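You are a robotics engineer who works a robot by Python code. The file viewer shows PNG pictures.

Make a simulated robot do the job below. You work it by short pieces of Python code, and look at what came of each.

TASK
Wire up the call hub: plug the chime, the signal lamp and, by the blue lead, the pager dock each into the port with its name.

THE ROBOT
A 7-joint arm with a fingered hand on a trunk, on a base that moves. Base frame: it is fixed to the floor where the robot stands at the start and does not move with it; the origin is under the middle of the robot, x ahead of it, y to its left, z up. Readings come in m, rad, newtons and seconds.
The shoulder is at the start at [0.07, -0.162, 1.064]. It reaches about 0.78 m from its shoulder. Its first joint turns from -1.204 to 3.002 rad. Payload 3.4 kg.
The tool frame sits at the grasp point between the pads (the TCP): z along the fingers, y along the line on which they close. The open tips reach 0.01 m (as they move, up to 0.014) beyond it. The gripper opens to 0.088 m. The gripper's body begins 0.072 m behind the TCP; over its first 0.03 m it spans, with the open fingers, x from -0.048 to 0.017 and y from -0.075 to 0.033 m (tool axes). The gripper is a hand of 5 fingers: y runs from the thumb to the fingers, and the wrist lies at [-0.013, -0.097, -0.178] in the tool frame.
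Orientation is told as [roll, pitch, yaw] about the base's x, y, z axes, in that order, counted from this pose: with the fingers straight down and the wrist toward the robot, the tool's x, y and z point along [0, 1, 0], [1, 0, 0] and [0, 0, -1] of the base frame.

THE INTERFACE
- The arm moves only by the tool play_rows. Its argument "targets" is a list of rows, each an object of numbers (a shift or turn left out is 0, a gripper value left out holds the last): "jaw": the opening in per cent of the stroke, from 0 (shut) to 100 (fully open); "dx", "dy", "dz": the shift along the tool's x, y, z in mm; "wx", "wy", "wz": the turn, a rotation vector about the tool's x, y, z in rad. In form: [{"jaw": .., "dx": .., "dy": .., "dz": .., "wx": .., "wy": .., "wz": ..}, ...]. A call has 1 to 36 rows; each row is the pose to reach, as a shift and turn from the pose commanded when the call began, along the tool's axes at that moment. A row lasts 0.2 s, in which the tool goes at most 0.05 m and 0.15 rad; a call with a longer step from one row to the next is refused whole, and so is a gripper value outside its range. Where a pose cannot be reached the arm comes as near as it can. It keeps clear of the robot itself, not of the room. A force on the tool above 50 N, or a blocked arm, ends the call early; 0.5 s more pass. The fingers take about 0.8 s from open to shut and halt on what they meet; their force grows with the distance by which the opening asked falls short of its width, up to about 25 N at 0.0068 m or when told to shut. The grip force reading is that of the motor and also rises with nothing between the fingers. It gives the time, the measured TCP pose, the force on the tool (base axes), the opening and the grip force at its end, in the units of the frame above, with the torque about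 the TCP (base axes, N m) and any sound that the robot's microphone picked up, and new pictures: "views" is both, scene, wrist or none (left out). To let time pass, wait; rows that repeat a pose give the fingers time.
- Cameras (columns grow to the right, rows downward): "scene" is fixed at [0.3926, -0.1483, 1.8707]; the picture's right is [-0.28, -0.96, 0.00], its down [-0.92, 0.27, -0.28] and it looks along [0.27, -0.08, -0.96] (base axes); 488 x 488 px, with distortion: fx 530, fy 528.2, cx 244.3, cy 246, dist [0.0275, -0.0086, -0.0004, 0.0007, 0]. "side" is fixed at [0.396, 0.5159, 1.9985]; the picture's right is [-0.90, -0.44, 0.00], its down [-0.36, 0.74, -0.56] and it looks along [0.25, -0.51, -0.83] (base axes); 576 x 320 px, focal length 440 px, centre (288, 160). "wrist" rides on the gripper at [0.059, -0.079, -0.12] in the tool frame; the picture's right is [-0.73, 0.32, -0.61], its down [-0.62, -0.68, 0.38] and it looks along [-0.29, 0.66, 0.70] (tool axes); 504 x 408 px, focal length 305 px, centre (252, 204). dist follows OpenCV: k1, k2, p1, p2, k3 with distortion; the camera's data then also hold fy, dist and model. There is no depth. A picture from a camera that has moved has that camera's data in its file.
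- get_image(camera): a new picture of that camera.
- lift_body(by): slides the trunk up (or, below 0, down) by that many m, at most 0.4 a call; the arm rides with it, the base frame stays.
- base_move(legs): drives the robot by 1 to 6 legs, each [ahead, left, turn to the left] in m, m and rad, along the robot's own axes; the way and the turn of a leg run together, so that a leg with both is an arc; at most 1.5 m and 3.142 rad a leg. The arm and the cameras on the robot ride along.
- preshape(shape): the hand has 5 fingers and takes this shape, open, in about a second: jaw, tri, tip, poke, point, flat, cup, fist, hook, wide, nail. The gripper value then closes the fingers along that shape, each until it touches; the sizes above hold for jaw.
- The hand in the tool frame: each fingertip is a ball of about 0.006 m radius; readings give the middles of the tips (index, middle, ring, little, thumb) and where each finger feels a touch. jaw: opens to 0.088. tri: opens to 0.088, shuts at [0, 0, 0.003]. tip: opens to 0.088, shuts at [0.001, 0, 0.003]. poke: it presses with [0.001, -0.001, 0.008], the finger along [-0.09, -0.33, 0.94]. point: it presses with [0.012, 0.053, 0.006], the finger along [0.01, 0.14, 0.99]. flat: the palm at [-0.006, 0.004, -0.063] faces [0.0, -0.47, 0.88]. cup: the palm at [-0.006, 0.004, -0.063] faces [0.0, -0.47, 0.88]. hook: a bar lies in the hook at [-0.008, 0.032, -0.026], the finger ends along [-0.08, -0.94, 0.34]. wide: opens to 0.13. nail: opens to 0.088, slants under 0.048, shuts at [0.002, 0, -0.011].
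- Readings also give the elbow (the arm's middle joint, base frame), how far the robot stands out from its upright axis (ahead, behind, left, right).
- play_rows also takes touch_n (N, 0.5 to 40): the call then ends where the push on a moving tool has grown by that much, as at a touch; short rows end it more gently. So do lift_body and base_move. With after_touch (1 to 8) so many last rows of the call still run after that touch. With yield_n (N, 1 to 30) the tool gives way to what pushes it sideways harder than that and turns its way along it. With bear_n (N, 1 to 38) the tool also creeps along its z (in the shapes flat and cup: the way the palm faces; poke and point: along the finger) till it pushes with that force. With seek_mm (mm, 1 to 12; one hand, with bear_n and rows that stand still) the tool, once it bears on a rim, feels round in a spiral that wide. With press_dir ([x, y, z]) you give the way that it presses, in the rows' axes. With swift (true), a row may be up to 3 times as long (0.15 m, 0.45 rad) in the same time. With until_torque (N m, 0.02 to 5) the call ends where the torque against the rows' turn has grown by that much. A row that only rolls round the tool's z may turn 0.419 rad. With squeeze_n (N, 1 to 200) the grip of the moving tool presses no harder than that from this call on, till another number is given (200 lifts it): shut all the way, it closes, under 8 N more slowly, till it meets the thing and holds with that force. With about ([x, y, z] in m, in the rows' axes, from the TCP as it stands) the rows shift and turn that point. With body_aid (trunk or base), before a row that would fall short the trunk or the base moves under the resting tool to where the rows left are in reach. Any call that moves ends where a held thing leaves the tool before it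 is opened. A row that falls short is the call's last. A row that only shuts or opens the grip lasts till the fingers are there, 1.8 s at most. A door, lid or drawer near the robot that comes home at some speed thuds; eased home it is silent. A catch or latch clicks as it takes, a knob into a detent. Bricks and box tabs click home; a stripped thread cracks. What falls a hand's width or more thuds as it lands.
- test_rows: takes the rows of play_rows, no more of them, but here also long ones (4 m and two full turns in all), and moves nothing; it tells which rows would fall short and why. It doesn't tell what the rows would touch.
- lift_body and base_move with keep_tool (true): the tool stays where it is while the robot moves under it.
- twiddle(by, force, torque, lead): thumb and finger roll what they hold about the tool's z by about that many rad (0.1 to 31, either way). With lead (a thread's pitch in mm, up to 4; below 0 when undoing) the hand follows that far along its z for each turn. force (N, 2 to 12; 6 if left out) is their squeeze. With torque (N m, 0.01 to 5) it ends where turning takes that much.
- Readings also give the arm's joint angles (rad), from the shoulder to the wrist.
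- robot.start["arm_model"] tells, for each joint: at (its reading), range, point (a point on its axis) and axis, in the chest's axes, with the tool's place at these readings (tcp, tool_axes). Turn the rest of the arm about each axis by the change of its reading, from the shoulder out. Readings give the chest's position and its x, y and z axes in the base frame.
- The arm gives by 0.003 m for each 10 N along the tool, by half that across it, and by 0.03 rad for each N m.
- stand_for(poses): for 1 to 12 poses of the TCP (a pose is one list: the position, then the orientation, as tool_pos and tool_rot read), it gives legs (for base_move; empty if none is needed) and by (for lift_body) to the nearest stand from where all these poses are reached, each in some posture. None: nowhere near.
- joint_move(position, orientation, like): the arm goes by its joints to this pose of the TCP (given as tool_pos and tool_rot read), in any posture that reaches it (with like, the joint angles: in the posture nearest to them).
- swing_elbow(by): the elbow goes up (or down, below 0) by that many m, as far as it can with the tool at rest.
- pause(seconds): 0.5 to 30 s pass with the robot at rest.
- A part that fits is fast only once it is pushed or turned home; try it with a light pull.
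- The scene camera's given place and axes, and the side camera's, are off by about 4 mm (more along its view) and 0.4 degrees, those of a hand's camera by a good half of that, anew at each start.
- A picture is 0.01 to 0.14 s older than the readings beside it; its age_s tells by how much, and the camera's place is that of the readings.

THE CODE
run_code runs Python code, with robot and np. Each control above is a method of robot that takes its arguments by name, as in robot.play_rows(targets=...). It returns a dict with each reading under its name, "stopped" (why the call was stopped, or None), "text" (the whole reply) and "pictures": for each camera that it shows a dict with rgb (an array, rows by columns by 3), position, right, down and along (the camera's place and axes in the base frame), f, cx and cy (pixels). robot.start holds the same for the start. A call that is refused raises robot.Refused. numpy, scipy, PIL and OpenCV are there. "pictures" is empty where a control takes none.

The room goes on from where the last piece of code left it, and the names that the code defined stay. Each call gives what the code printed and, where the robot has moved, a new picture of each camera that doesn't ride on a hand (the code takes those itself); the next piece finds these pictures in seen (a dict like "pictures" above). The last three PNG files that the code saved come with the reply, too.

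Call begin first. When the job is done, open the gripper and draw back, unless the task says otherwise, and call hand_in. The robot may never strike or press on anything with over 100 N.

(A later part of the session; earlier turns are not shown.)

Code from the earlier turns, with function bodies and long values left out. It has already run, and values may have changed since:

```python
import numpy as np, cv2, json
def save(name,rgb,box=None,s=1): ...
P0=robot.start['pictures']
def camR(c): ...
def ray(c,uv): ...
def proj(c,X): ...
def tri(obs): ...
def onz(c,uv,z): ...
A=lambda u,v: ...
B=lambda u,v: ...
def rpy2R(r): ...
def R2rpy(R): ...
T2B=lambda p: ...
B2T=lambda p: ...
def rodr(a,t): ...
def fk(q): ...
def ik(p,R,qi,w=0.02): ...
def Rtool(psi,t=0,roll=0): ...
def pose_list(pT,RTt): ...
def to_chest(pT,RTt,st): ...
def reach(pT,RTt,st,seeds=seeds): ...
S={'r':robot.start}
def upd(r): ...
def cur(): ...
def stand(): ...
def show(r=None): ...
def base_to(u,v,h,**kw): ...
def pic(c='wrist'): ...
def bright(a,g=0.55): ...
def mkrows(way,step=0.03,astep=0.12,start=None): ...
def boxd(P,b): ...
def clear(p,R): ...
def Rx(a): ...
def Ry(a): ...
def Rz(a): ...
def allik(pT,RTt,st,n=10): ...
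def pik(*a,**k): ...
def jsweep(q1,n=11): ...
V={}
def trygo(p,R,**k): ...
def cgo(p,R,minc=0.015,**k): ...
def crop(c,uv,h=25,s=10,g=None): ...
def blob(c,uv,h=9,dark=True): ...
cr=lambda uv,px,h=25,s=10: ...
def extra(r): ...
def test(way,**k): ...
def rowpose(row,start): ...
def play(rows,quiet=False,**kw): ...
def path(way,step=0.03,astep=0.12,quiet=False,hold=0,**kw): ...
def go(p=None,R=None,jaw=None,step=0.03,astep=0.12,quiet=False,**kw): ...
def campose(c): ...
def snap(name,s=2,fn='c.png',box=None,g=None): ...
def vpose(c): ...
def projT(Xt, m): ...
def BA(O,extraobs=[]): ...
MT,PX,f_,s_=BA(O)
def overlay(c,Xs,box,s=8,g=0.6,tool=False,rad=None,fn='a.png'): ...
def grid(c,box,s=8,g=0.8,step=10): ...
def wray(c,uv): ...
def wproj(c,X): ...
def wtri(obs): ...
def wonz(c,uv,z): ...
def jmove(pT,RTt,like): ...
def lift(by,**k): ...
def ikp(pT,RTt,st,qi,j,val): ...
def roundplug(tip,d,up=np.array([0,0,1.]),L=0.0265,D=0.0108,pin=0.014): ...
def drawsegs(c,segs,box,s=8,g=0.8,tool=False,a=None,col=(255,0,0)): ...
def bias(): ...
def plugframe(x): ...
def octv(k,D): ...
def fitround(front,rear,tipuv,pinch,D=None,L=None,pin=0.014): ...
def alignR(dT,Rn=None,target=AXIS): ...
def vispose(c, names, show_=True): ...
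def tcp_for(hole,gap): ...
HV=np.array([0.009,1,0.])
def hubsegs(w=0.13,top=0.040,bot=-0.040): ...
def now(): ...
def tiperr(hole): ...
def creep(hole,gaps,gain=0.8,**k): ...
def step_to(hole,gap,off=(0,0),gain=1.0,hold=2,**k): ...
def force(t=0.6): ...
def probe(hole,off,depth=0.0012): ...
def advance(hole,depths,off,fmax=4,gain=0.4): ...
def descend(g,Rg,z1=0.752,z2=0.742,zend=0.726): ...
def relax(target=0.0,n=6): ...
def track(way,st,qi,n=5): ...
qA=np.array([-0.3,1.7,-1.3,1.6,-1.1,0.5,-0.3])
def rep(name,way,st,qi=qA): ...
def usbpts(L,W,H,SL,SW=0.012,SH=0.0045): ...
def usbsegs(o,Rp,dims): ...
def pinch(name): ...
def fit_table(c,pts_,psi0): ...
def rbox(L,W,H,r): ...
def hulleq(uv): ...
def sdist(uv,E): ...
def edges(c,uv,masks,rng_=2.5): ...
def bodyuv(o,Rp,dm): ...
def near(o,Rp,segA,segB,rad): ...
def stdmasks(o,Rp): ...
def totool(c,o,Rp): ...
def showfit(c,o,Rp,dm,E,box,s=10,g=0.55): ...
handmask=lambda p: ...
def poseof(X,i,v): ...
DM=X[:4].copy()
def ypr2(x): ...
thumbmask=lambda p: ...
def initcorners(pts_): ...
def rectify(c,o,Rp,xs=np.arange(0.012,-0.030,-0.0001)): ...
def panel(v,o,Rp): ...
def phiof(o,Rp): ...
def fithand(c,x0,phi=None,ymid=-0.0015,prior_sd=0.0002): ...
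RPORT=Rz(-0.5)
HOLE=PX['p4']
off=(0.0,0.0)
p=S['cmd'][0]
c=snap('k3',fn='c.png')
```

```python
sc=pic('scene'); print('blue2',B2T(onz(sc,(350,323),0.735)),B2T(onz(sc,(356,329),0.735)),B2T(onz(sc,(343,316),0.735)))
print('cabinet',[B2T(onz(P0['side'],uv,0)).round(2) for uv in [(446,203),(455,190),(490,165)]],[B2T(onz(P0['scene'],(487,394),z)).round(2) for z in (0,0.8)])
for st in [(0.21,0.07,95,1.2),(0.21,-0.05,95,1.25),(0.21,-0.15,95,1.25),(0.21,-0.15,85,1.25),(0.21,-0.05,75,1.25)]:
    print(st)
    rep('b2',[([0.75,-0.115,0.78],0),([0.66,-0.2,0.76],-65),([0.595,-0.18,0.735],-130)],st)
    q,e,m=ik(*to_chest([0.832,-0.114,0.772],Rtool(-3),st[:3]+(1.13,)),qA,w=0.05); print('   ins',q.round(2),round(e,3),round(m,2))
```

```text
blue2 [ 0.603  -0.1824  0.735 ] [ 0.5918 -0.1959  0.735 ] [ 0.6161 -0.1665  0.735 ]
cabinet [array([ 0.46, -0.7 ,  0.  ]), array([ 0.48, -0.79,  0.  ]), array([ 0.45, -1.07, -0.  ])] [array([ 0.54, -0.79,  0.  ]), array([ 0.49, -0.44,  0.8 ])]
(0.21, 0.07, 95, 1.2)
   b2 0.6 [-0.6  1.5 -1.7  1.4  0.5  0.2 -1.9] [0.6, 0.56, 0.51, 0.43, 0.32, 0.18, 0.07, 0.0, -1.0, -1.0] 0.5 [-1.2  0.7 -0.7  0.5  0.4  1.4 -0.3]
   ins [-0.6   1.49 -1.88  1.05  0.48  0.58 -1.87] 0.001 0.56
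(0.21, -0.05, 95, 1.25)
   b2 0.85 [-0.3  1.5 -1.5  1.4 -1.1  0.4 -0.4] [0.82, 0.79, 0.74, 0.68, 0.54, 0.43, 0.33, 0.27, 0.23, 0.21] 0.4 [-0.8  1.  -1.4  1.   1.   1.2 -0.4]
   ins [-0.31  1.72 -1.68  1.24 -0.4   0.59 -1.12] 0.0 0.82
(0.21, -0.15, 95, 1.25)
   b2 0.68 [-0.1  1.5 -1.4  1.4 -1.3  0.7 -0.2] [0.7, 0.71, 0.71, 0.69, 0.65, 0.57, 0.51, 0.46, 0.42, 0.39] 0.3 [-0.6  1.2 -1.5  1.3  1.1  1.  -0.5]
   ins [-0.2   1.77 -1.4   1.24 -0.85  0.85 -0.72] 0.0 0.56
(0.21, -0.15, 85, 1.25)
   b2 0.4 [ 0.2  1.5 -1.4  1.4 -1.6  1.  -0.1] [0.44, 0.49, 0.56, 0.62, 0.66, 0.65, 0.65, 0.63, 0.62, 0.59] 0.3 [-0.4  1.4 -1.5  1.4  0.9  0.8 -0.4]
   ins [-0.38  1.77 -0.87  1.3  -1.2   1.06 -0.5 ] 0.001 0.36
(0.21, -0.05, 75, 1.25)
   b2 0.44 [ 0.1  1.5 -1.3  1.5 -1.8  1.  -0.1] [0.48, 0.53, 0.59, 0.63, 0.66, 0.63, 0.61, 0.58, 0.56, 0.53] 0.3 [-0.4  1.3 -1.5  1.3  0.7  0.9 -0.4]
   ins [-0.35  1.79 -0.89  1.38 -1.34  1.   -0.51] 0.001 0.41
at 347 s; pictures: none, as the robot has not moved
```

```python
cgo([0.72,0.02,0.85],Rtool(0))
lift(0.09)
r=base_to(0.21,-0.08,88); print(extra(r),stand()); S['cmd']=cur(); show()
pj=np.array([0.62,-0.16,0.86])
if not r['stopped']:
    ok=cgo([0.66,-0.15,0.88],Rtool(-60),astep=0.14) and cgo([0.612,-0.17,0.82],Rtool(-130),astep=0.14)
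    if ok:
        play([dict(jaw=34)]*2)
        cgo([0.612,-0.17,0.775],Rtool(-130))
        c=snap('d0',fn='c.png'); print(c['r']['joint angles'])
        save('a.png',grid(c,(130,190,250,290),10,0.6))
```

```text
t 348.2 stop None pT [0.7209 0.0202 0.8493] x [1.    0.002 0.005] z [ 0.005 -0.001 -1.   ] F [-0.2 -0.1  0.6] open 0.0259 grip 0.0
t 349.9 stop None pT [0.7209 0.0203 0.9375] x [1.    0.002 0.005] z [ 0.005 -0.001 -1.   ] F [-0.3  0.3 -0.6] open 0.0259 grip 0.1
[]
[] (np.float64(0.21149020728303933), np.float64(-0.07501887911304106), np.float64(87.92856883416529), np.float64(1.2385))
t 352.1 stop None pT [ 0.712  -0.1918  0.9391] x [ 0.993 -0.12   0.004] z [ 0.004  0.001 -1.   ] F [0.2 0.2 0.6] open 0.0259 grip 0.2
t 353.9 stop None pT [ 0.6587 -0.1514  0.8796] x [ 0.498 -0.867 -0.002] z [-0.004  0.    -1.   ] F [0.  1.  0.4] open 0.0259 grip 0.1
t 356.2 stop None pT [ 0.6108 -0.1722  0.8205] x [-0.646 -0.764 -0.002] z [ 0.003  0.    -1.   ] F [-0.9  0.6  0.2] open 0.0259 grip 0.1
t 356.8 stop None pT [ 0.6111 -0.172   0.8207] x [-0.643 -0.766 -0.003] z [ 0.003  0.002 -1.   ] F [-0.2  0.   0.4] open 0.0296 grip 0.0
  >> ['mean force: [0.13, -0.21, -0.05]']
t 357.6 stop None pT [ 0.6117 -0.1722  0.7739] x [-0.643 -0.766 -0.003] z [ 0.001  0.003 -1.   ] F [ 0.8  0.9 -0.2] open 0.0297 grip 0.1
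d0 meas-cmd [-0.7 -1.9 -1.6] cam-cmd [ 0.  -1.8 -0.6] rot meas [ 1.7 -2.7 -0.8] rot cam [ 1.7 -3.7  0.3]
[-0.888, 1.368, -1.225, 1.389, -2.203, -1.052, 2.637]
at 358 s; pictures: scene, side, c.png, a.png
```

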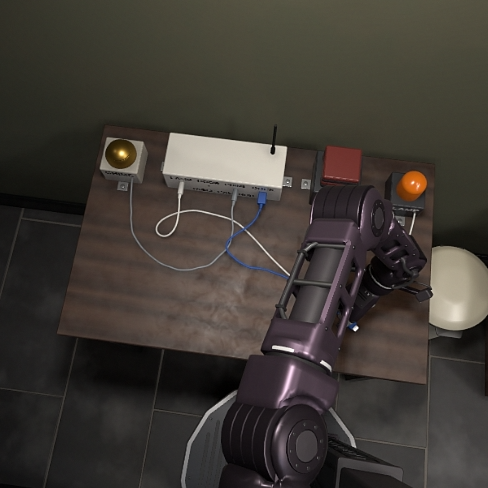

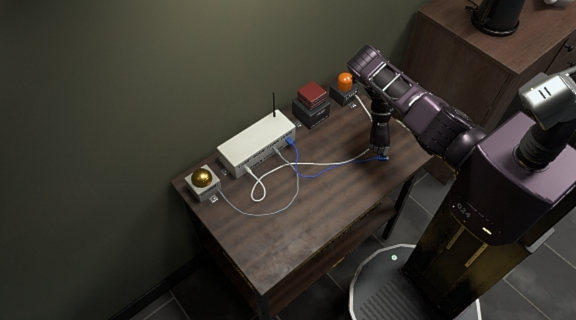

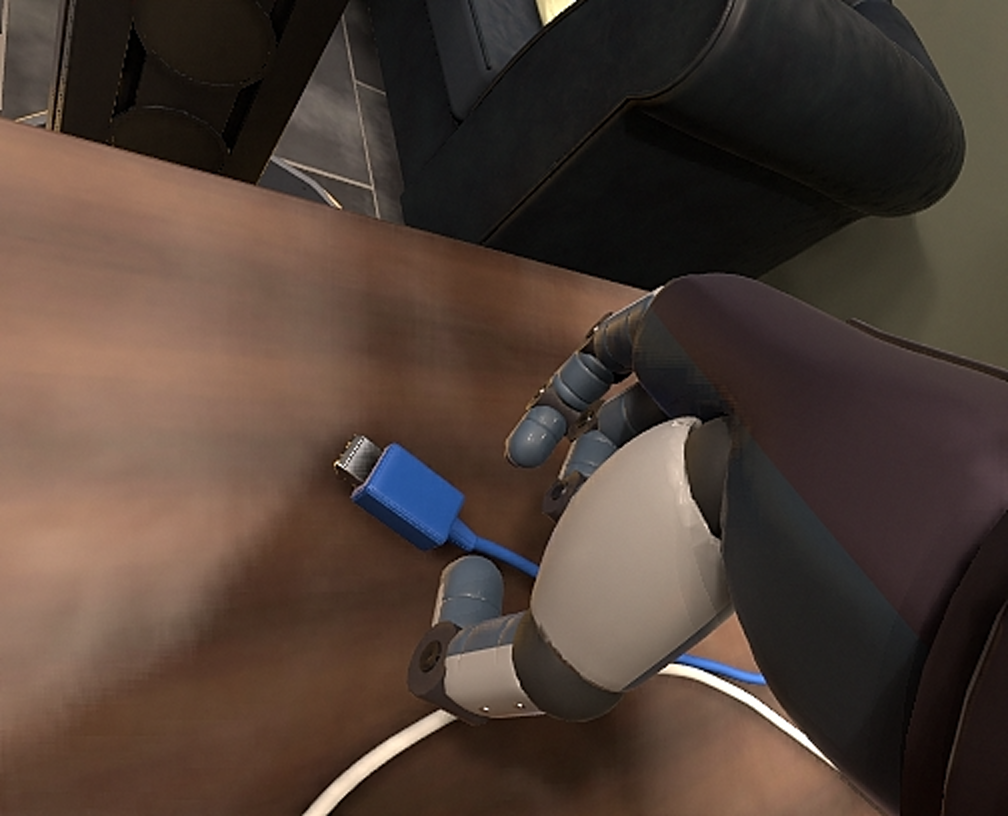

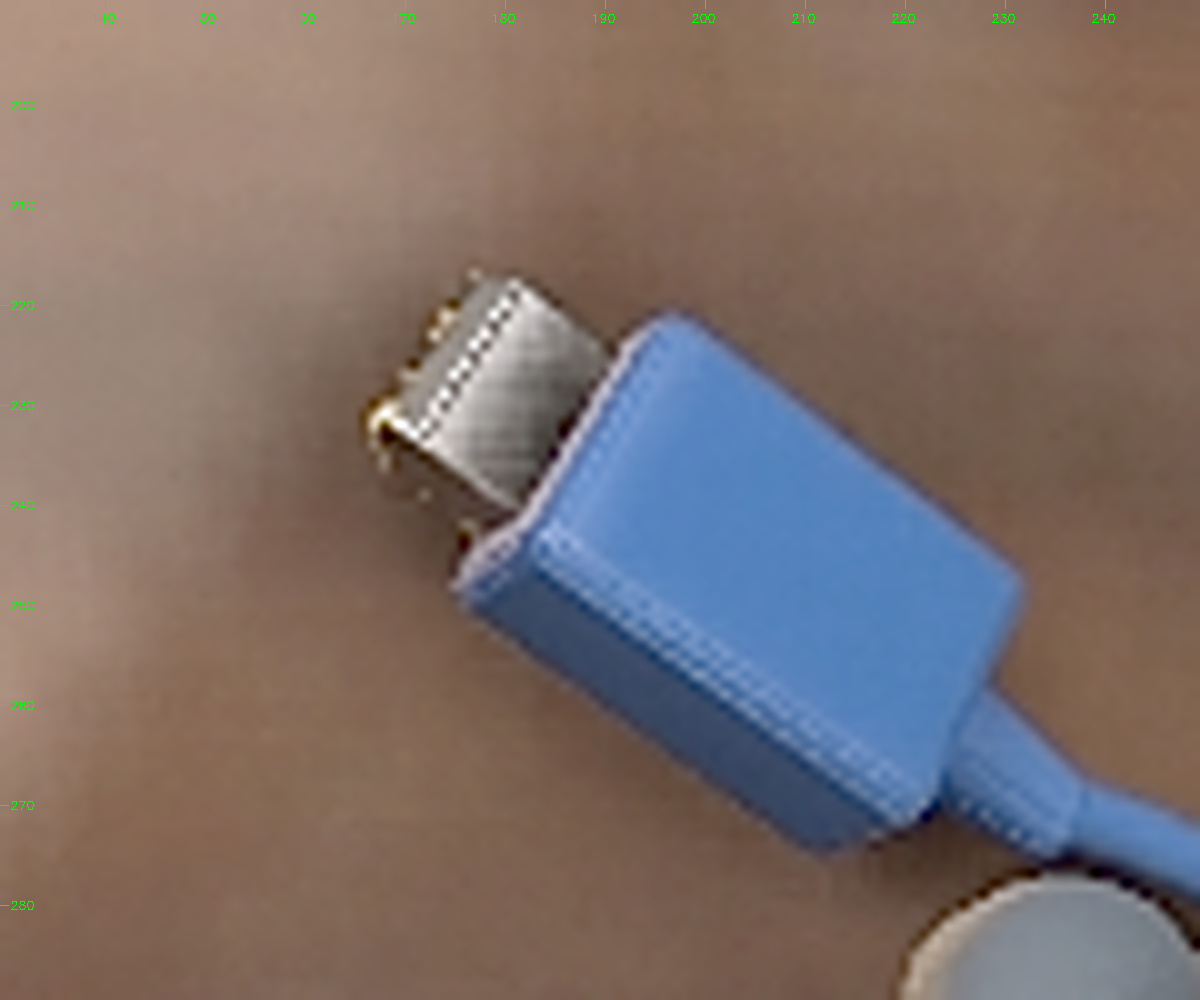

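```python
o,psi=fit_table(V['d0'],{'FRT':(197,219.5),'FLT':(182,244),'RRT':(232.7,247.5),'RLT':(220.7,272),'FLB':(174.3,249),'RLB':(211.5,276)},-130)
Rg=Rtool(psi)@Rx(-1.5); g=o-Rz(psi)[:,0]*0.0175-Rtool(psi)@np.array([0.0015,-0.001,0]); print(g)
tx=test([([g[0],g[1],0.733],Rg),([0.615,-0.195,0.775],Rtool(-95)),([0.68,-0.17,0.785],Rtool(-45)),([0.755,-0.114,0.772],Rtool(-3)),([0.832,-0.114,0.772],None)]).split('\n')[0]; print(tx)
if 'would fall' not in tx:
    go([g[0],g[1],0.768],Rg)
    r=descend(g,Rg)
    pinch('d1')
```

```text
[ 0.5882 -0.1844] -129.9027775674227 [-0.3  1.1  0.7 -0.4 -0.9  0.4  0.  -0.4  0.2 -0.1 -0.1 -0.5]
[ 0.5996 -0.1692  0.7452]
would fall short: row 13, 14, 15, 16, 17, 18, 19, 20, 21, 22, 23, 24, 25, 26 (row 13: joint 3, 5 at its end (1 is at the shoulder); short by 0.005 m and 0.052 rad; another posture of the arm reaches the last pose; with body_aid the robot looks for a place from which the rows are in reach)
at 358 s; pictures: scene, side
```

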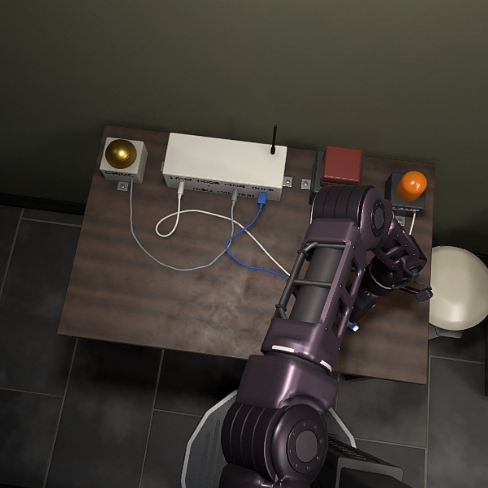

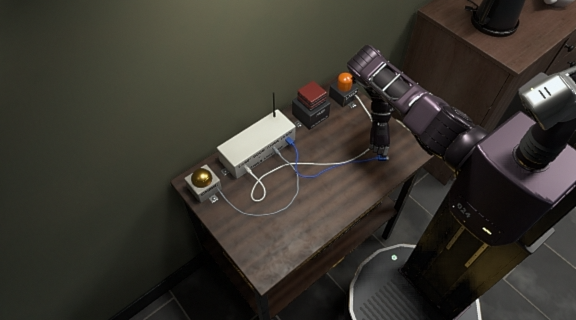

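```python
go([0.612,-0.17,0.80],Rtool(-130))
lift(0.16)
pj=np.array([0.605,-0.168,0.96])
q1,e,m=ik(*to_chest(pj,Rtool(-130),stand()),np.array([-0.6,1.3,-1.4,1.3,1.0,1.0,-0.5]),w=0.05); print(q1,e,m)
jsweep(q1,9)
```

```text
t 358.9 stop None pT [ 0.6108 -0.1711  0.7993] x [-0.643 -0.766 -0.005] z [ 0.006  0.002 -1.   ] F [ 0.   0.4 -0.3] open 0.0297 grip 0.1
t 361.4 stop None pT [ 0.6098 -0.1713  0.9594] x [-0.643 -0.766 -0.005] z [ 0.004  0.003 -1.   ] F [ 0.1  0.3 -0.6] open 0.0297 grip 0.1
[]
[-0.5366  1.4564 -1.6935  1.5102  1.0589  1.1265 -0.6058] 0.001567803904901168 0.2871733324755137
0.0 [ 0.61 -0.17  0.96] [ 0.68 -0.07  1.35] [('stack', 0.21), ('lamp', 0.213)]
0.1 [ 0.68 -0.21  0.94] [ 0.68 -0.07  1.35] [('lamp', 0.154), ('stack', 0.157)]
0.2 [ 0.73 -0.27  0.94] [ 0.68 -0.07  1.35] [('lamp', 0.133), ('stack', 0.156)]
0.4 [ 0.73 -0.33  0.97] [ 0.68 -0.07  1.35] [('lamp', 0.14), ('table', 0.171)]
0.5 [ 0.69 -0.36  0.99] [ 0.68 -0.07  1.35] [('lamp', 0.176), ('table', 0.19)]
0.6 [ 0.64 -0.36  1.  ] [ 0.68 -0.06  1.35] [('table', 0.204), ('lamp', 0.205)]
0.8 [ 0.59 -0.32  0.99] [ 0.68 -0.06  1.35] [('table', 0.208), ('lamp', 0.232)]
0.9 [ 0.57 -0.25  0.97] [ 0.68 -0.06  1.35] [('table', 0.209), ('lamp', 0.237)]
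1.0 [ 0.6  -0.17  0.96] [ 0.68 -0.06  1.35] [('stack', 0.214), ('lamp', 0.219)]
at 361 s; pictures: scene, side
```

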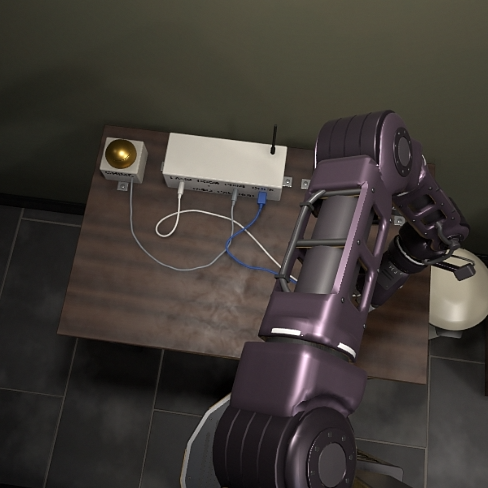

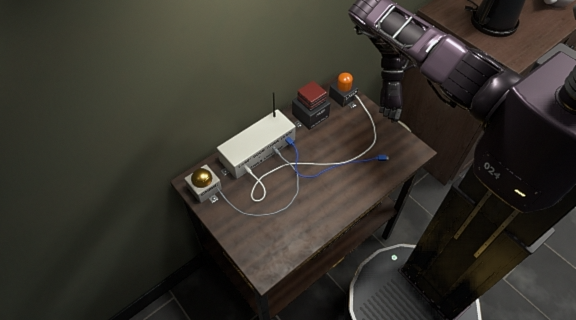

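```python
try:
    jmove(pj,Rtool(-130),q1)
except robot.Refused as ex:
    print('refused',ex)
lift(-0.16); print(stand(),S['r']['joint angles'])
tx=test([([g[0],g[1],0.733],Rg),([0.615,-0.195,0.775],Rtool(-95)),([0.68,-0.17,0.785],Rtool(-45)),([0.755,-0.114,0.772],Rtool(-3)),([0.832,-0.114,0.772],None)]).split('\n')[0]; print(tx)
```

```text
t 365.4 stop None pT [ 0.6065 -0.1676  0.9611] x [-0.642 -0.767  0.003] z [-0.005  0.    -1.   ] F [-0.3 -0.  -0.7] open 0.0299 grip 0.0
[-0.686, 1.463, -1.536, 1.518, 1.04, 1.119, -0.604] []
t 367.9 stop None pT [ 0.6042 -0.17    0.8006] x [-0.642 -0.767  0.003] z [-0.003 -0.001 -1.   ] F [ 0.9 -0.4 -0.5] open 0.0299 grip 0.1
[]
(np.float64(0.21228292613234848), np.float64(-0.07707353159605371), np.float64(87.92856883416529), np.float64(1.2366)) [-0.665, 1.463, -1.56, 1.517, 1.044, 1.122, -0.604]
every row is in reach
at 368 s; pictures: scene, side
```

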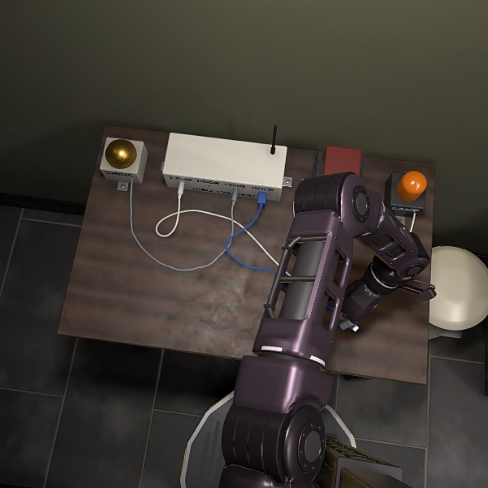

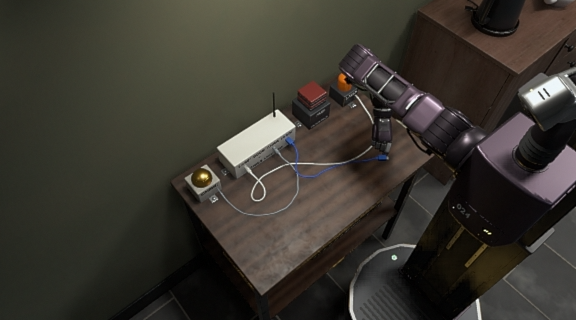

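```python
go([g[0],g[1],0.768],Rg)
c=snap('d0b',fn=None)
save('a.png',showfit(c,*totool(c,o,Rz(psi)),DM,[],(150,200,260,300),7))
r=descend(g,Rg)
pinch('d1')
```

```text
t 368.8 stop None pT [ 0.5997 -0.1687  0.7687] x [-0.642 -0.767  0.002] z [-0.023  0.016 -1.   ] F [-0.3  0.3  0.3] open 0.0299 grip 0.0
d0b meas-cmd [0.2 0.4 0.9] cam-cmd [-1.  -1.5  0.7] rot meas [-4.5  0.9  1.6] rot cam [-1.7  1.3  0.6]
t 370.1 stop None pT [ 0.5984 -0.1697  0.7523] x [-0.641 -0.768  0.004] z [-0.023  0.014 -1.   ] F [0.2 0.5 0.4] open 0.0299 grip 0.1
[-0.0004 -0.001  -0.0001]
t 371.1 stop None pT [ 0.5989 -0.1674  0.7415] x [-0.641 -0.767  0.003] z [-0.023  0.015 -1.   ] F [-0.9 -0.   0.4] open 0.0299 grip 0.1
[-0.0004 -0.0002 -0.    ] [ 0.      0.0008 -0.0032]
t 372.9 stop stopped in row 7: the force on the tool changed by as much as was asked; the commanded pose now lies on the row's line, as far along as the tool got pT [ 0.5991 -0.1666  0.7351] x [-0.643 -0.766  0.003] z [-0.02   0.013 -1.   ] F [ 0.2 -0.   0.6] open 0.03 grip 0.2
  >> ['touch: [-, -, -, -, [-0.0009, -0.0207, -0.0054]]', "stopped in row 7: the force on the tool changed by as much as was asked; the commanded pose now lies on the row's line, as far along as the tool got"]
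d1a meas-cmd [ 0.1 -0.1  0. ] cam-cmd [ 2.  -2.2  1.2] rot meas [-1.5  1.3  0. ] rot cam [ 0.7 -1.2  1.6]
['mean force: [-0.32, 0.09, 1.01]', 'touch: [-, -, -, -, [0.0013, -0.0209, -0.0052]]'] [ 0.0005  0.0015 -0.0095] [-0.586, 1.265, -1.522, 1.26, 0.962, 1.073, -0.471]
t 374.8 stop None pT [ 0.6    -0.1672  0.7349] x [-0.643 -0.766  0.005] z [-0.022  0.012 -1.   ] F [ 0.5 -0.2  5.1] open 0.0306 grip 0.2
  >> ['mean force: [0.26, -0.11, 2.59]', 'touch: [[0.0034, 0.0182, -0.0046], -, -, -, [0.0005, -0.0218, -0.0061]]']
t 376.4 stop None pT [ 0.5993 -0.1673  0.7349] x [-0.643 -0.766  0.005] z [-0.021  0.011 -1.   ] F [ 1.1 -1.4  4.4] open 0.0151 grip 5.5
  >> ['mean force: [-0.04, -0.19, 2.56]', 'touch: [[0.001, 0.0074, -0.0078], -, -, -, [0.0018, -0.0121, -0.0102]]']
[[0.0031, 0.0114, -0.0104], [-0.0064, -0.0034, -0.045], [-0.0212, -0.0053, -0.05], [-0.0302, -0.0073, -0.0552], [0.0022, -0.015, -0.0126]]
t 378.1 stop None pT [ 0.5986 -0.1664  0.7464] x [-0.643 -0.766  0.003] z [-0.02   0.013 -1.   ] F [ 0.  -0.8 -0.3] open 0.0136 grip 5.4
  >> ['touch: [[0.0013, 0.0068, -0.009], -, -, -, [0.0033, -0.0117, -0.0111]]']
t 378.6 stop None pT [ 0.5981 -0.1664  0.7463] x [-0.643 -0.766  0.005] z [-0.022  0.012 -1.   ] F [-0.4  0.9  0.4] open 0.0139 grip 6.9
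  >> ['mean force: [-0.12, 0.13, 0.2]', 'touch: [[-0.0004, 0.0082, -0.0076], -, -, -, [0.0022, -0.0106, -0.0095]]']
d1b meas-cmd [-1.1  0.8 -0.6] cam-cmd [ 1.2 -0.6 -1.8] rot meas [ 0.6  0.8 -0. ] rot cam [4.6 0.  1. ]
['mean force: [-0.28, 0.39, -0.15]', 'touch: [[-0.0005, 0.0075, -0.0083], -, -, -, [0.0025, -0.0117, -0.011]]'] [[0.0018, 0.0106, -0.0102], [-0.0074, -0.0025, -0.0493], [-0.0207, -0.0048, -0.0535], [-0.0319, -0.005, -0.0586], [0.0011, -0.015, -0.011]]
at 379 s; pictures: scene, side, a.png, b.png
```

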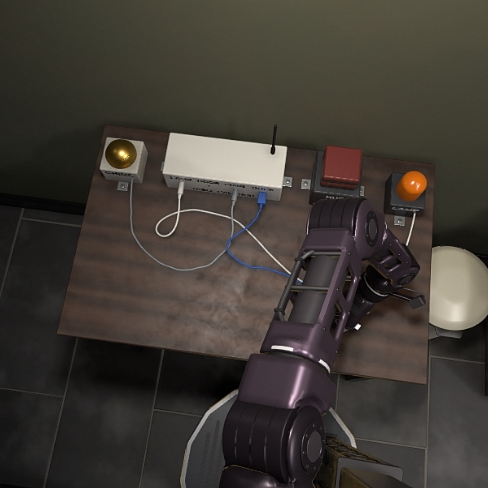

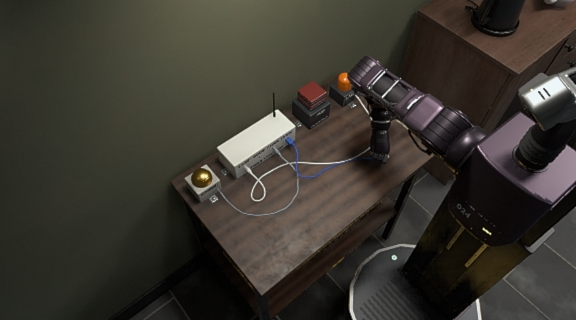

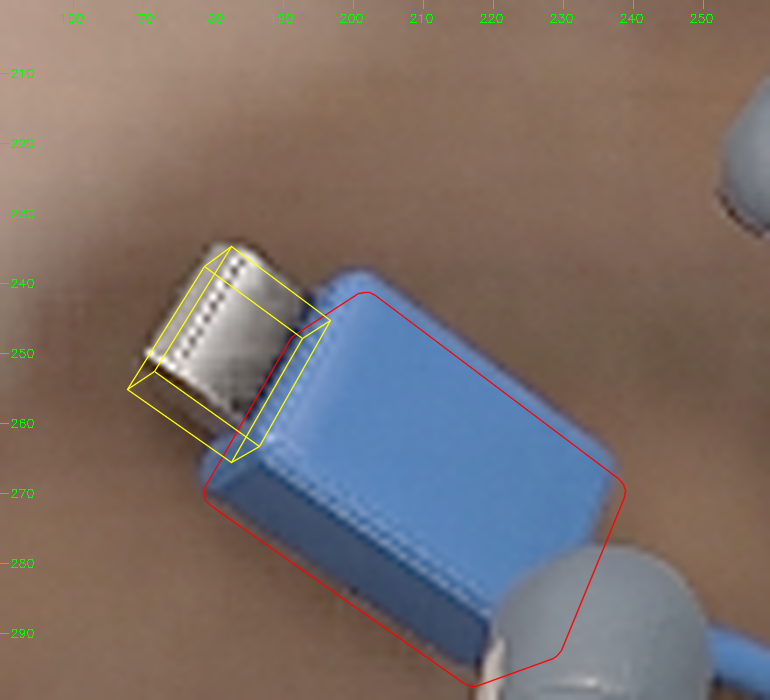

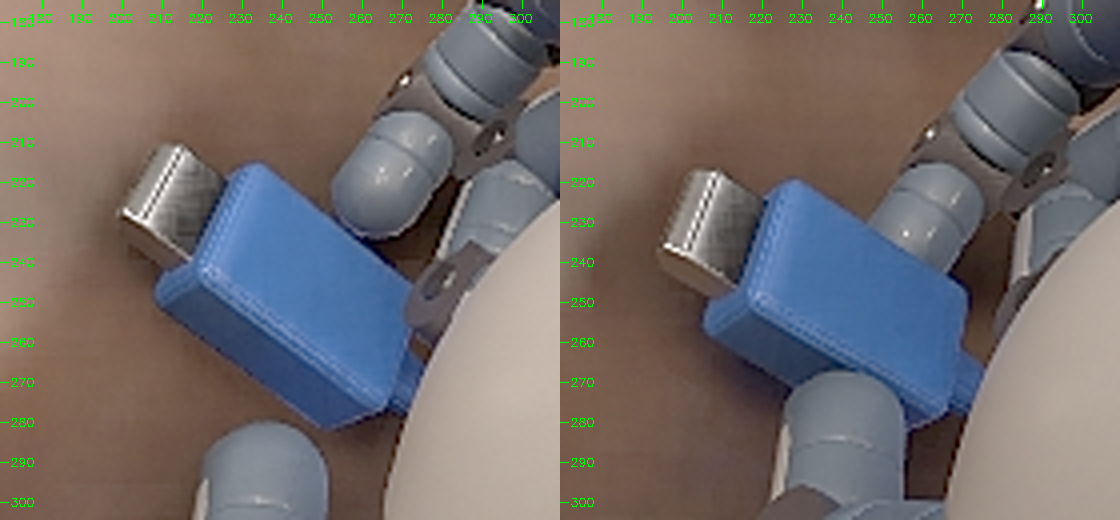

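```python
print('stack top front-left',*wtri([(V['k3'],(178.5,32.5)),(V['v4'],(240.5,100))]))
print('dock top front-left',*wtri([(V['k3'],(176,120)),(V['v4'],(184.5,159.5))]))
Ri=Rtool(-5,-1)@Rx(-4); tipT=np.array([0.030,-0.004,-0.009])
way=[([0.603,-0.175,0.77],None),([0.615,-0.195,0.78],Rtool(-95)),([0.67,-0.175,0.785],Rtool(-48))]
path(way,step=0.01,astep=0.07)
c=snap('d2',fn='a.png')
go(tcp_for(PX['d'],0.068),Ri,step=0.01,astep=0.07)
lift(-0.08,keep_tool=True); print(stand(),S['r']['joint angles'])
c=snap('n0',fn='c.png'); print(extra(c['r']))
save('b.png',grid(c,(185,205,285,295),10,0.6))
```

```text
stack top front-left [ 0.8656 -0.0805  0.8686] [array([ 0.7, -0.7]), array([-0.9,  0.1])]
dock top front-left [ 0.8523 -0.0665  0.8173] [array([ 0.3, -0.4]), array([-0.5,  0.1])]
t 384.4 stop None pT [ 0.671  -0.1746  0.7828] x [ 0.673 -0.74  -0.007] z [-0.003  0.007 -1.   ] F [ 0.1  0.3 -0.6] open 0.0123 grip 6.9
  >> ['touch: [[0.0009, 0.0073, -0.0075], -, -, -, [0.0016, -0.0109, -0.0102]]']
d2 meas-cmd [ 1.1  0.1 -1.9] cam-cmd [ 1.2 -0.2 -1.7] rot meas [5.2 4.7 3.2] rot cam [6.5 2.2 3.5]
t 388.1 stop None pT [ 0.7499 -0.1165  0.7727] x [ 0.996 -0.086 -0.012] z [-0.018 -0.066 -0.998] F [-0.6 -0.1  0.2] open 0.0122 grip 7.0
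  >> ['touch: [[0.0006, 0.0071, -0.0079], -, -, -, [0.0012, -0.0106, -0.0107]]']
t 390.0 stop None pT [ 0.7495 -0.1156  0.7726] x [ 0.996 -0.085 -0.019] z [-0.024 -0.062 -0.998] F [ 0.4  0.3 -0.6] open 0.0122 grip 6.6
['touch: [[0.001, 0.0065, -0.0078], -, -, -, [0.001, -0.0115, -0.0111]]']
(np.float64(0.21378151639370005), np.float64(-0.07576043326440363), np.float64(87.92856883416529), np.float64(1.1577)) [-0.187, 1.803, -1.375, 1.653, -1.293, 0.744, -0.243]
n0 meas-cmd [-2.1 -0.2 -0.6] cam-cmd [-0.6  0.  -0.5] rot meas [6.1 3.  2.3] rot cam [ 4.   3.4 -0.1]
['mean force: [-0.04, -0.34, 0.03]', 'touch: [[0.0013, 0.0069, -0.0079], -, -, -, [0.0016, -0.0106, -0.0101]]']
at 391 s; pictures: scene, side, a.png, c.png, b.png
```

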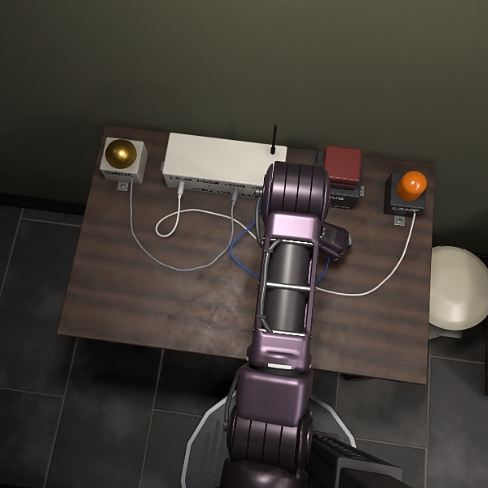

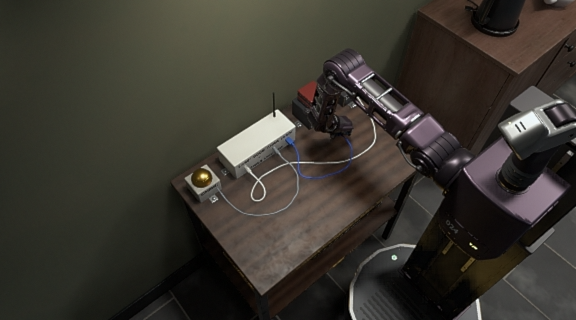

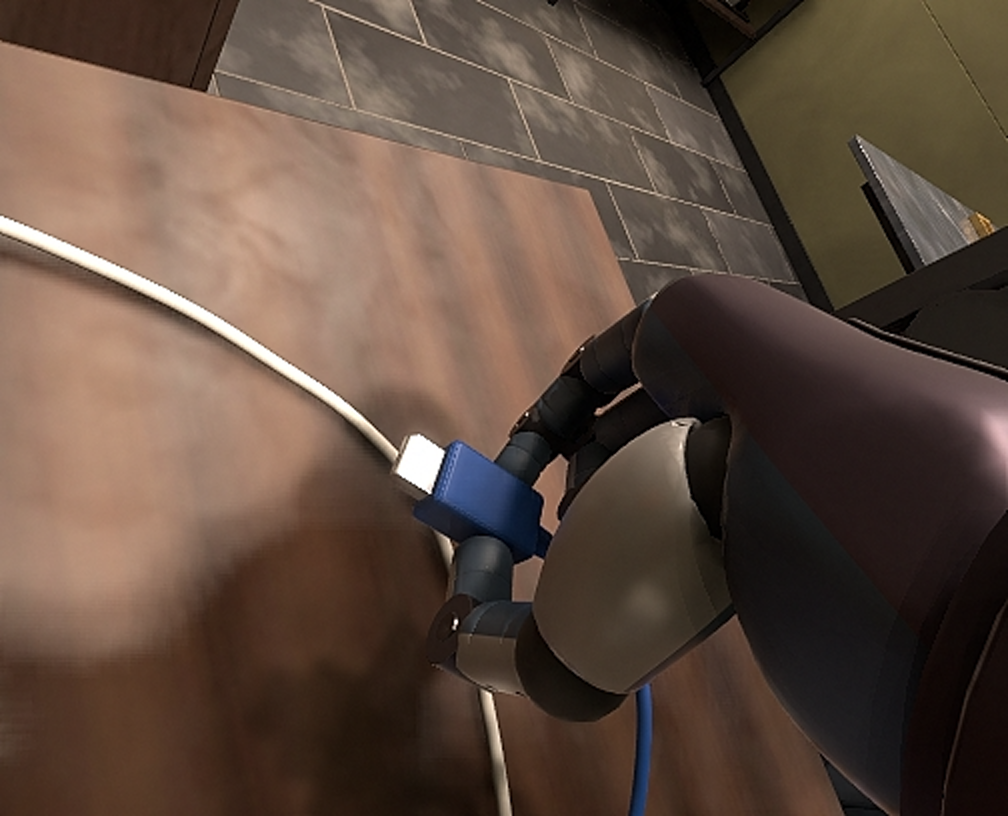

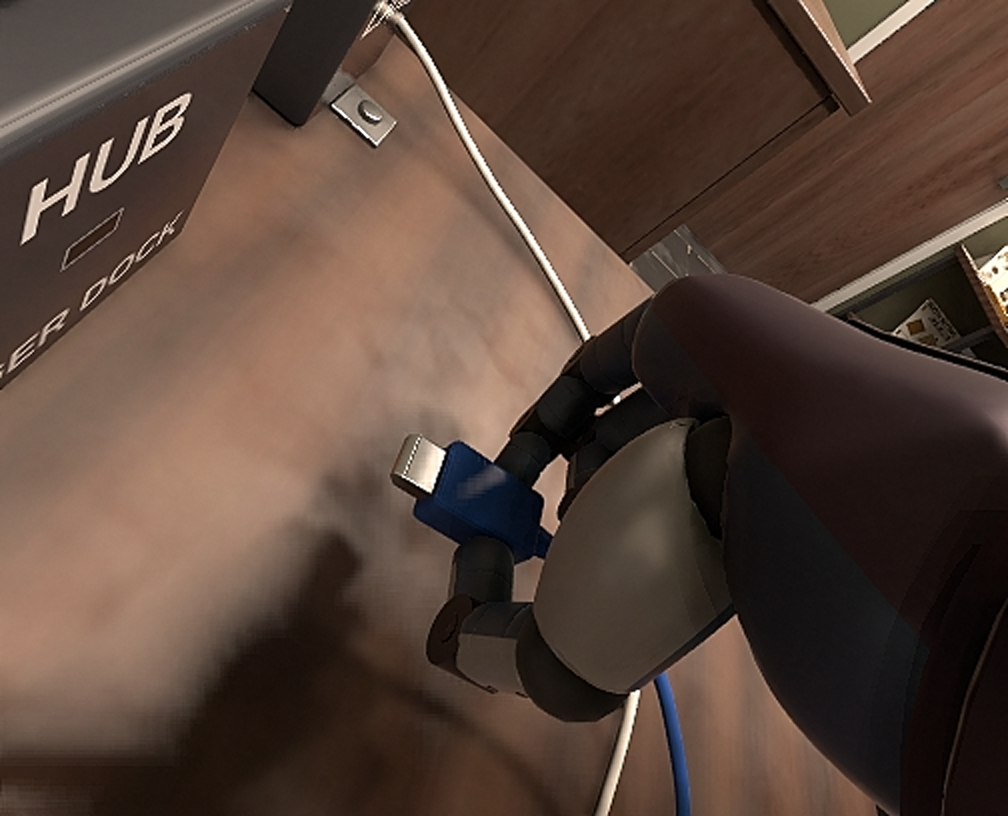

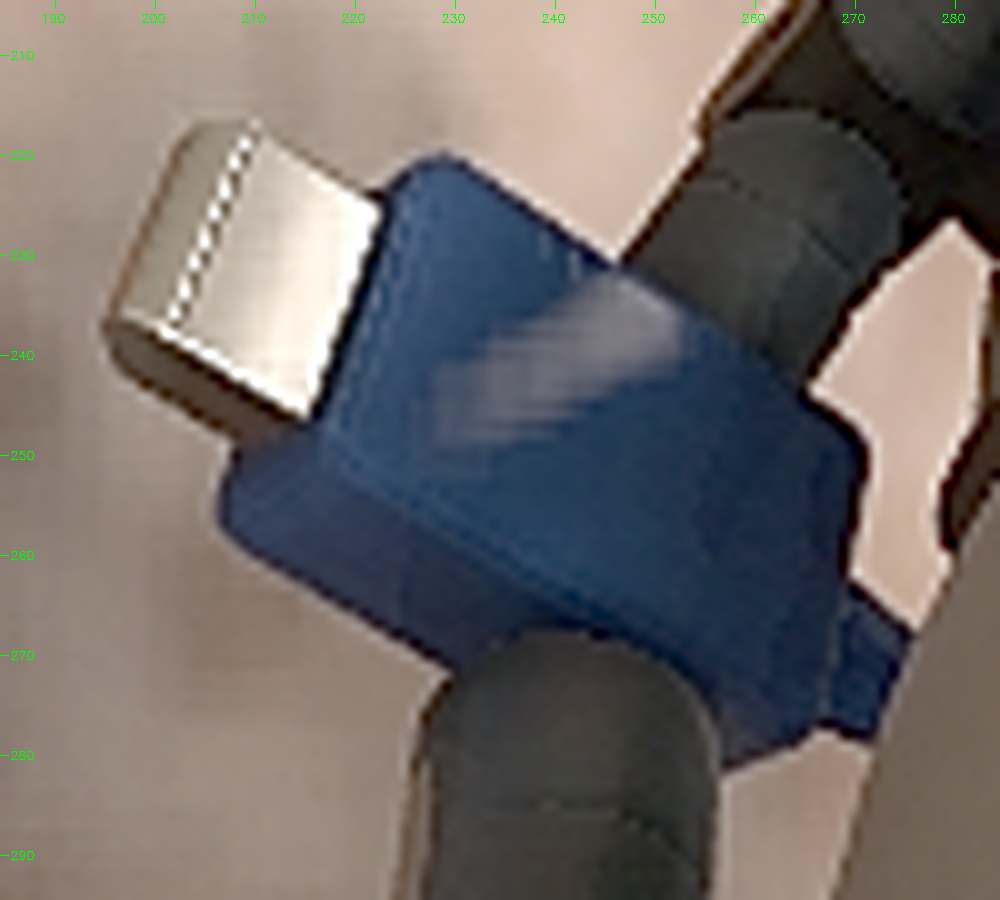

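```python
c=V['n0']
x0=initcorners({'FRT':(229,219),'FLT':(217,249.5),'RRT':(272,249),'RLT':(265.5,278),'FLB':(205.5,256.5)})
x0[5]=np.radians(4.4)
xh,E=fithand(c,x0,37.5)
save('b.png',np.vstack([panel('n0',*ypr2(xh)),panel('m0',*ypr2(np.r_[0.0173,-0.0029,-0.0086,np.radians([4.9,-1.4,4.4])]))]),None,1.6)
def portsegs(P_,w=0.0069,h=0.0031):
    C=[P_+HV*a+[0,0,b] for a,b in ((w,h),(-w,h),(-w,-h),(w,-h))]; return [(C[i],C[(i+1)%4]) for i in range(4)]
a1=drawsegs(c,portsegs(PX['d']),(20,95,75,145),11,0.6)
a2=showfit(c,*ypr2(xh),DM*xh[6],E,(185,205,285,295),6)
save('a.png',np.hstack([a1[:540],a2]))
for v,a,b in [('v3',(46.5,194),(168,269.5)),('v4',(124,229),(208,240)),('w3',(45,308),(144,194)),('n0',(0,193),(88,120))]:
    A_,B_=wonz(V[v],a,0.741),wonz(V[v],b,0.741); print(v,A_,B_,np.degrees(np.arctan2(A_[0]-B_[0],A_[1]-B_[1])).round(1))
```

```text
[ 0.0196 -0.0022 -0.0058] [ 6.4047 -0.1154 -0.6542] [ 0.2  0.1  1.  -0.2  0.9 -0.7  0.1  0.4 -1.9  0.1  1.6]
front [ 0.0205 -0.004  -0.0086] ypr [ 7.3 -2.1  5.3] sd [0.7 1.  0.2] scale 1.013 phi 37.5 tip [ 0.0299 -0.0052 -0.009 ] pinch [ 0.001  -0.0015 -0.0079] med 0.12982808721346117
v3 [ 0.852  -0.0673  0.741 ] [ 0.8529 -0.1628  0.741 ] -0.5
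v4 [ 0.8513 -0.0668  0.741 ] [ 0.8515 -0.1589  0.741 ] -0.1
w3 [ 0.8516 -0.0676  0.741 ] [ 0.8501 -0.1607  0.741 ] 0.9
n0 [ 0.8507 -0.099   0.741 ] [ 0.849  -0.1578  0.741 ] 1.7
at 391 s; pictures: b.png, a.png
```

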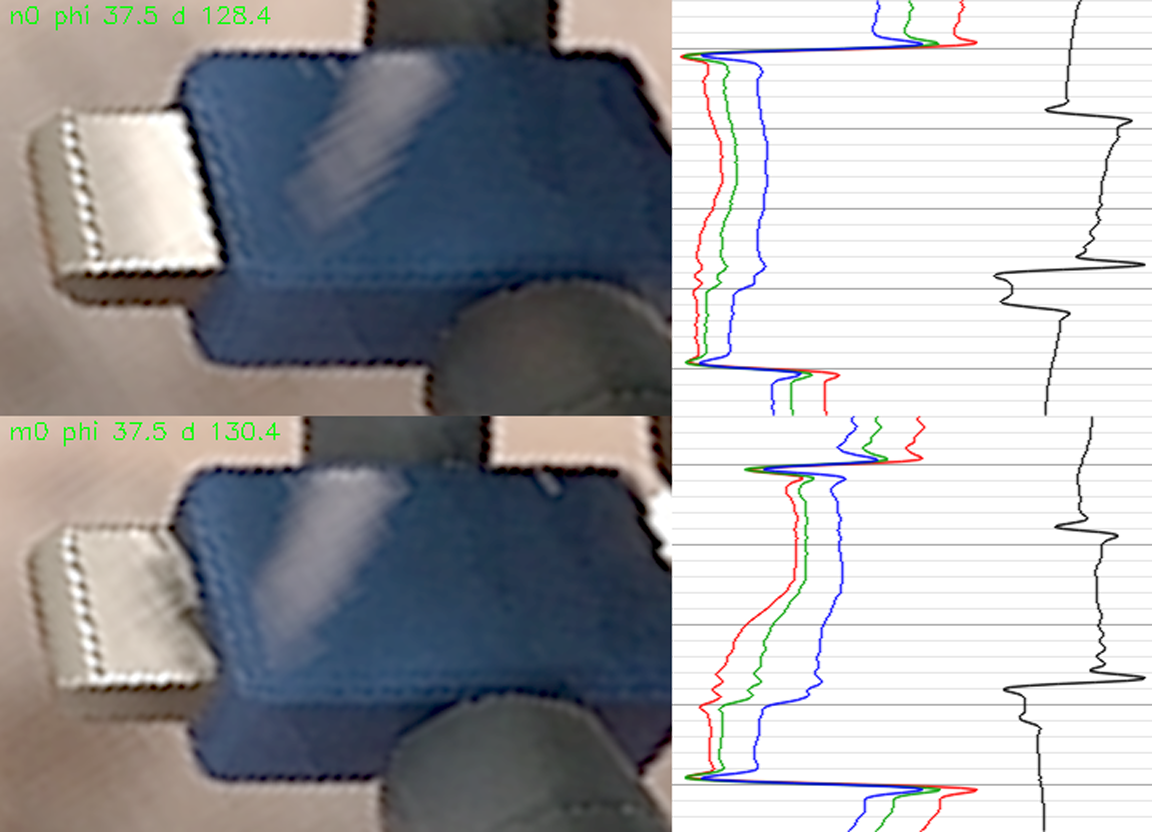

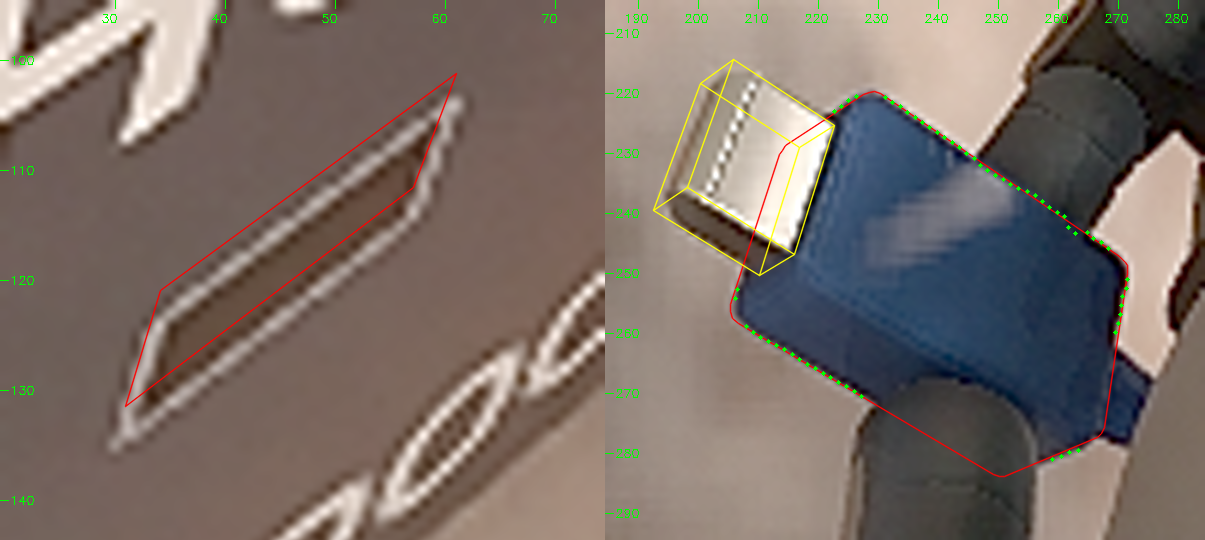

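```python
xh,E=fithand(V['n0'],xh,36.5)
o,Rp=ypr2(xh); tipT=o+Rp[:,0]*0.0095
Ri=RPORT@Rp.T; print(Ri)
HOLE=PX['d']
go(tcp_for(HOLE,0.058),Ri,step=0.008)
c=snap('n1',fn=None)
uv=wproj(c,HOLE); print(uv)
bx=(int(uv[0])-28,int(uv[1])-25,int(uv[0])+28,int(uv[1])+25)
save('a.png',drawsegs(c,portsegs(HOLE),bx,16,0.6))
```

```text
front [ 0.0205 -0.0041 -0.0087] ypr [ 7.5 -2.2  4.3] sd [0.7 1.  0.2] scale 1.012 phi 36.5 tip [ 0.0299 -0.0053 -0.009 ] pinch [ 0.001  -0.0015 -0.0079] med 0.11832900067508945
[[ 0.9896 -0.1385 -0.0382]
 [-0.141  -0.9871 -0.0752]
 [-0.0273  0.0798 -0.9964]]
t 392.0 stop None pT [ 0.7609 -0.1168  0.7736] x [ 0.99  -0.14  -0.029] z [-0.039 -0.07  -0.997] F [-0.6  0.3 -0.2] open 0.0125 grip 6.3
  >> ['touch: [[-0.0001, 0.0072, -0.0078], -, -, -, [0.0014, -0.0113, -0.0101]]']
n1 meas-cmd [-0.5 -1.6  0.1] cam-cmd [ 0.2 -2.  -0.7] rot meas [7.  0.6 0.7] rot cam [4.9 2.4 2. ]
[ 65.8476 146.1416]
at 393 s; pictures: scene, side, a.png
```

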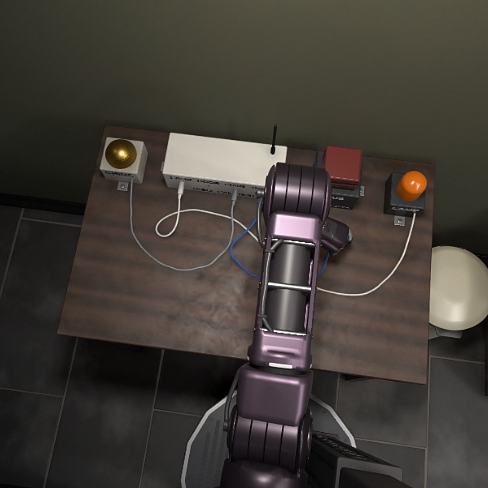

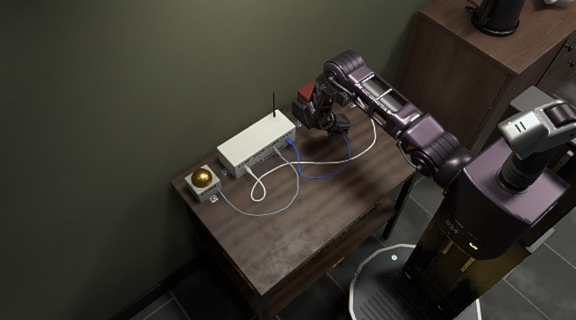

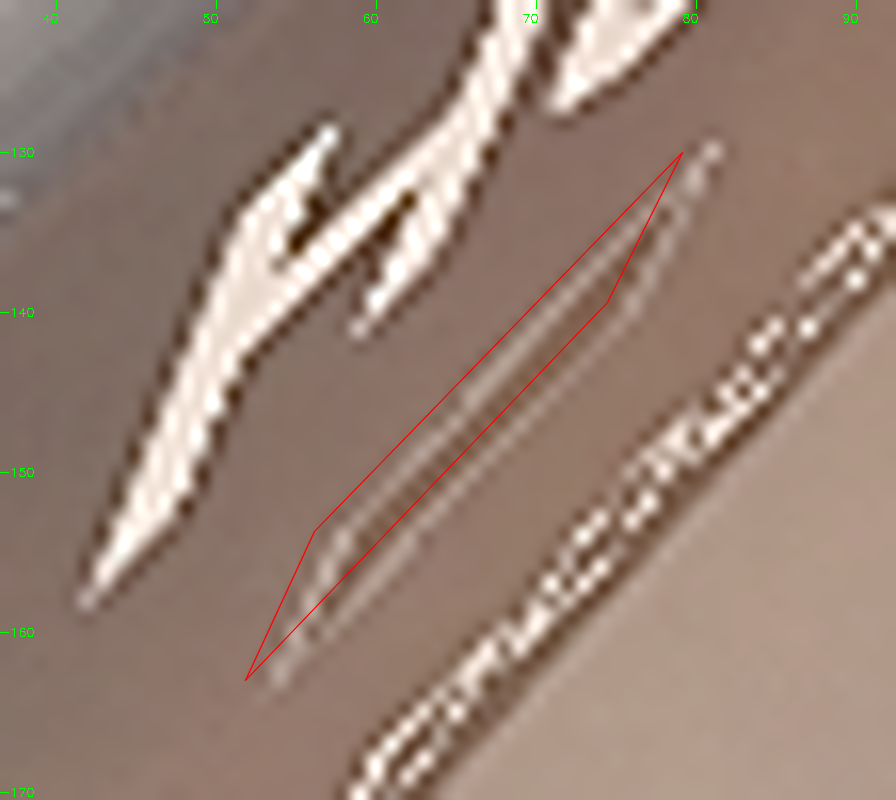

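```python
def vcorr(c,P_,duv):
    uv=wproj(c,P_)+duv; o_,v_=wray(c,uv); e=P_-o_; return e-v_*(e@v_)
v0_,v1_=vcorr(V['n0'],HOLE,np.array([-0.2,2.7])),vcorr(V['n1'],HOLE,np.array([1.7,0.1])); print(v0_*1000,v1_*1000)
VC=(v0_+v1_)/2
go(tcp_for(HOLE,0.03),Ri,step=0.008)
go(tcp_for(HOLE,0.018),Ri,step=0.004,touch_n=4)
c=snap('n2',fn='c.png'); print(tiperr(HOLE)*1000,extra(c['r']))
xh,E=fithand(c,xh,36.5)
save('a.png',showfit(c,*ypr2(xh),DM*xh[6],E,(185,205,285,295),8))
```

```text
[ 0.4536 -0.591   0.5799] [ 0.4266  0.2617 -0.1237]
t 393.7 stop None pT [ 0.7887 -0.1171  0.7725] x [ 0.99 -0.14 -0.03] z [-0.04  -0.068 -0.997] F [-0.5 -0.2 -0.6] open 0.0125 grip 7.0
  >> ['touch: [[-0.0003, 0.0067, -0.0082], -, -, -, [0.002, -0.011, -0.0104]]']
t 394.8 stop None pT [ 0.8019 -0.1161  0.7727] x [ 0.99  -0.138 -0.03 ] z [-0.04  -0.068 -0.997] F [-0.5  0.6 -0.2] open 0.0125 grip 7.0
  >> ['touch: [[-0.0001, 0.0075, -0.0079], -, -, -, [0.0006, -0.0114, -0.0097]]']
n2 meas-cmd [ 0.3 -0.6 -0.7] cam-cmd [ 0.3 -1.1 -0.9] rot meas [7.2 1.6 2.6] rot cam [ 6.6  1.  -0.1]
[-17.2368  -0.999   -0.5668] ['mean force: [0.31, -0.35, 0.12]', 'touch: [[-0.0001, 0.0065, -0.0079], -, -, -, [0.0006, -0.0114, -0.0101]]']
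front [ 0.0205 -0.0039 -0.0085] ypr [ 7.  -1.9  4.2] sd [0.7 1.  0.2] scale 1.015 phi 36.5 tip [ 0.0299 -0.0051 -0.0088] pinch [ 0.001  -0.0015 -0.0079] med 0.11955684267530842
at 395 s; pictures: scene, side, c.png, a.png
```

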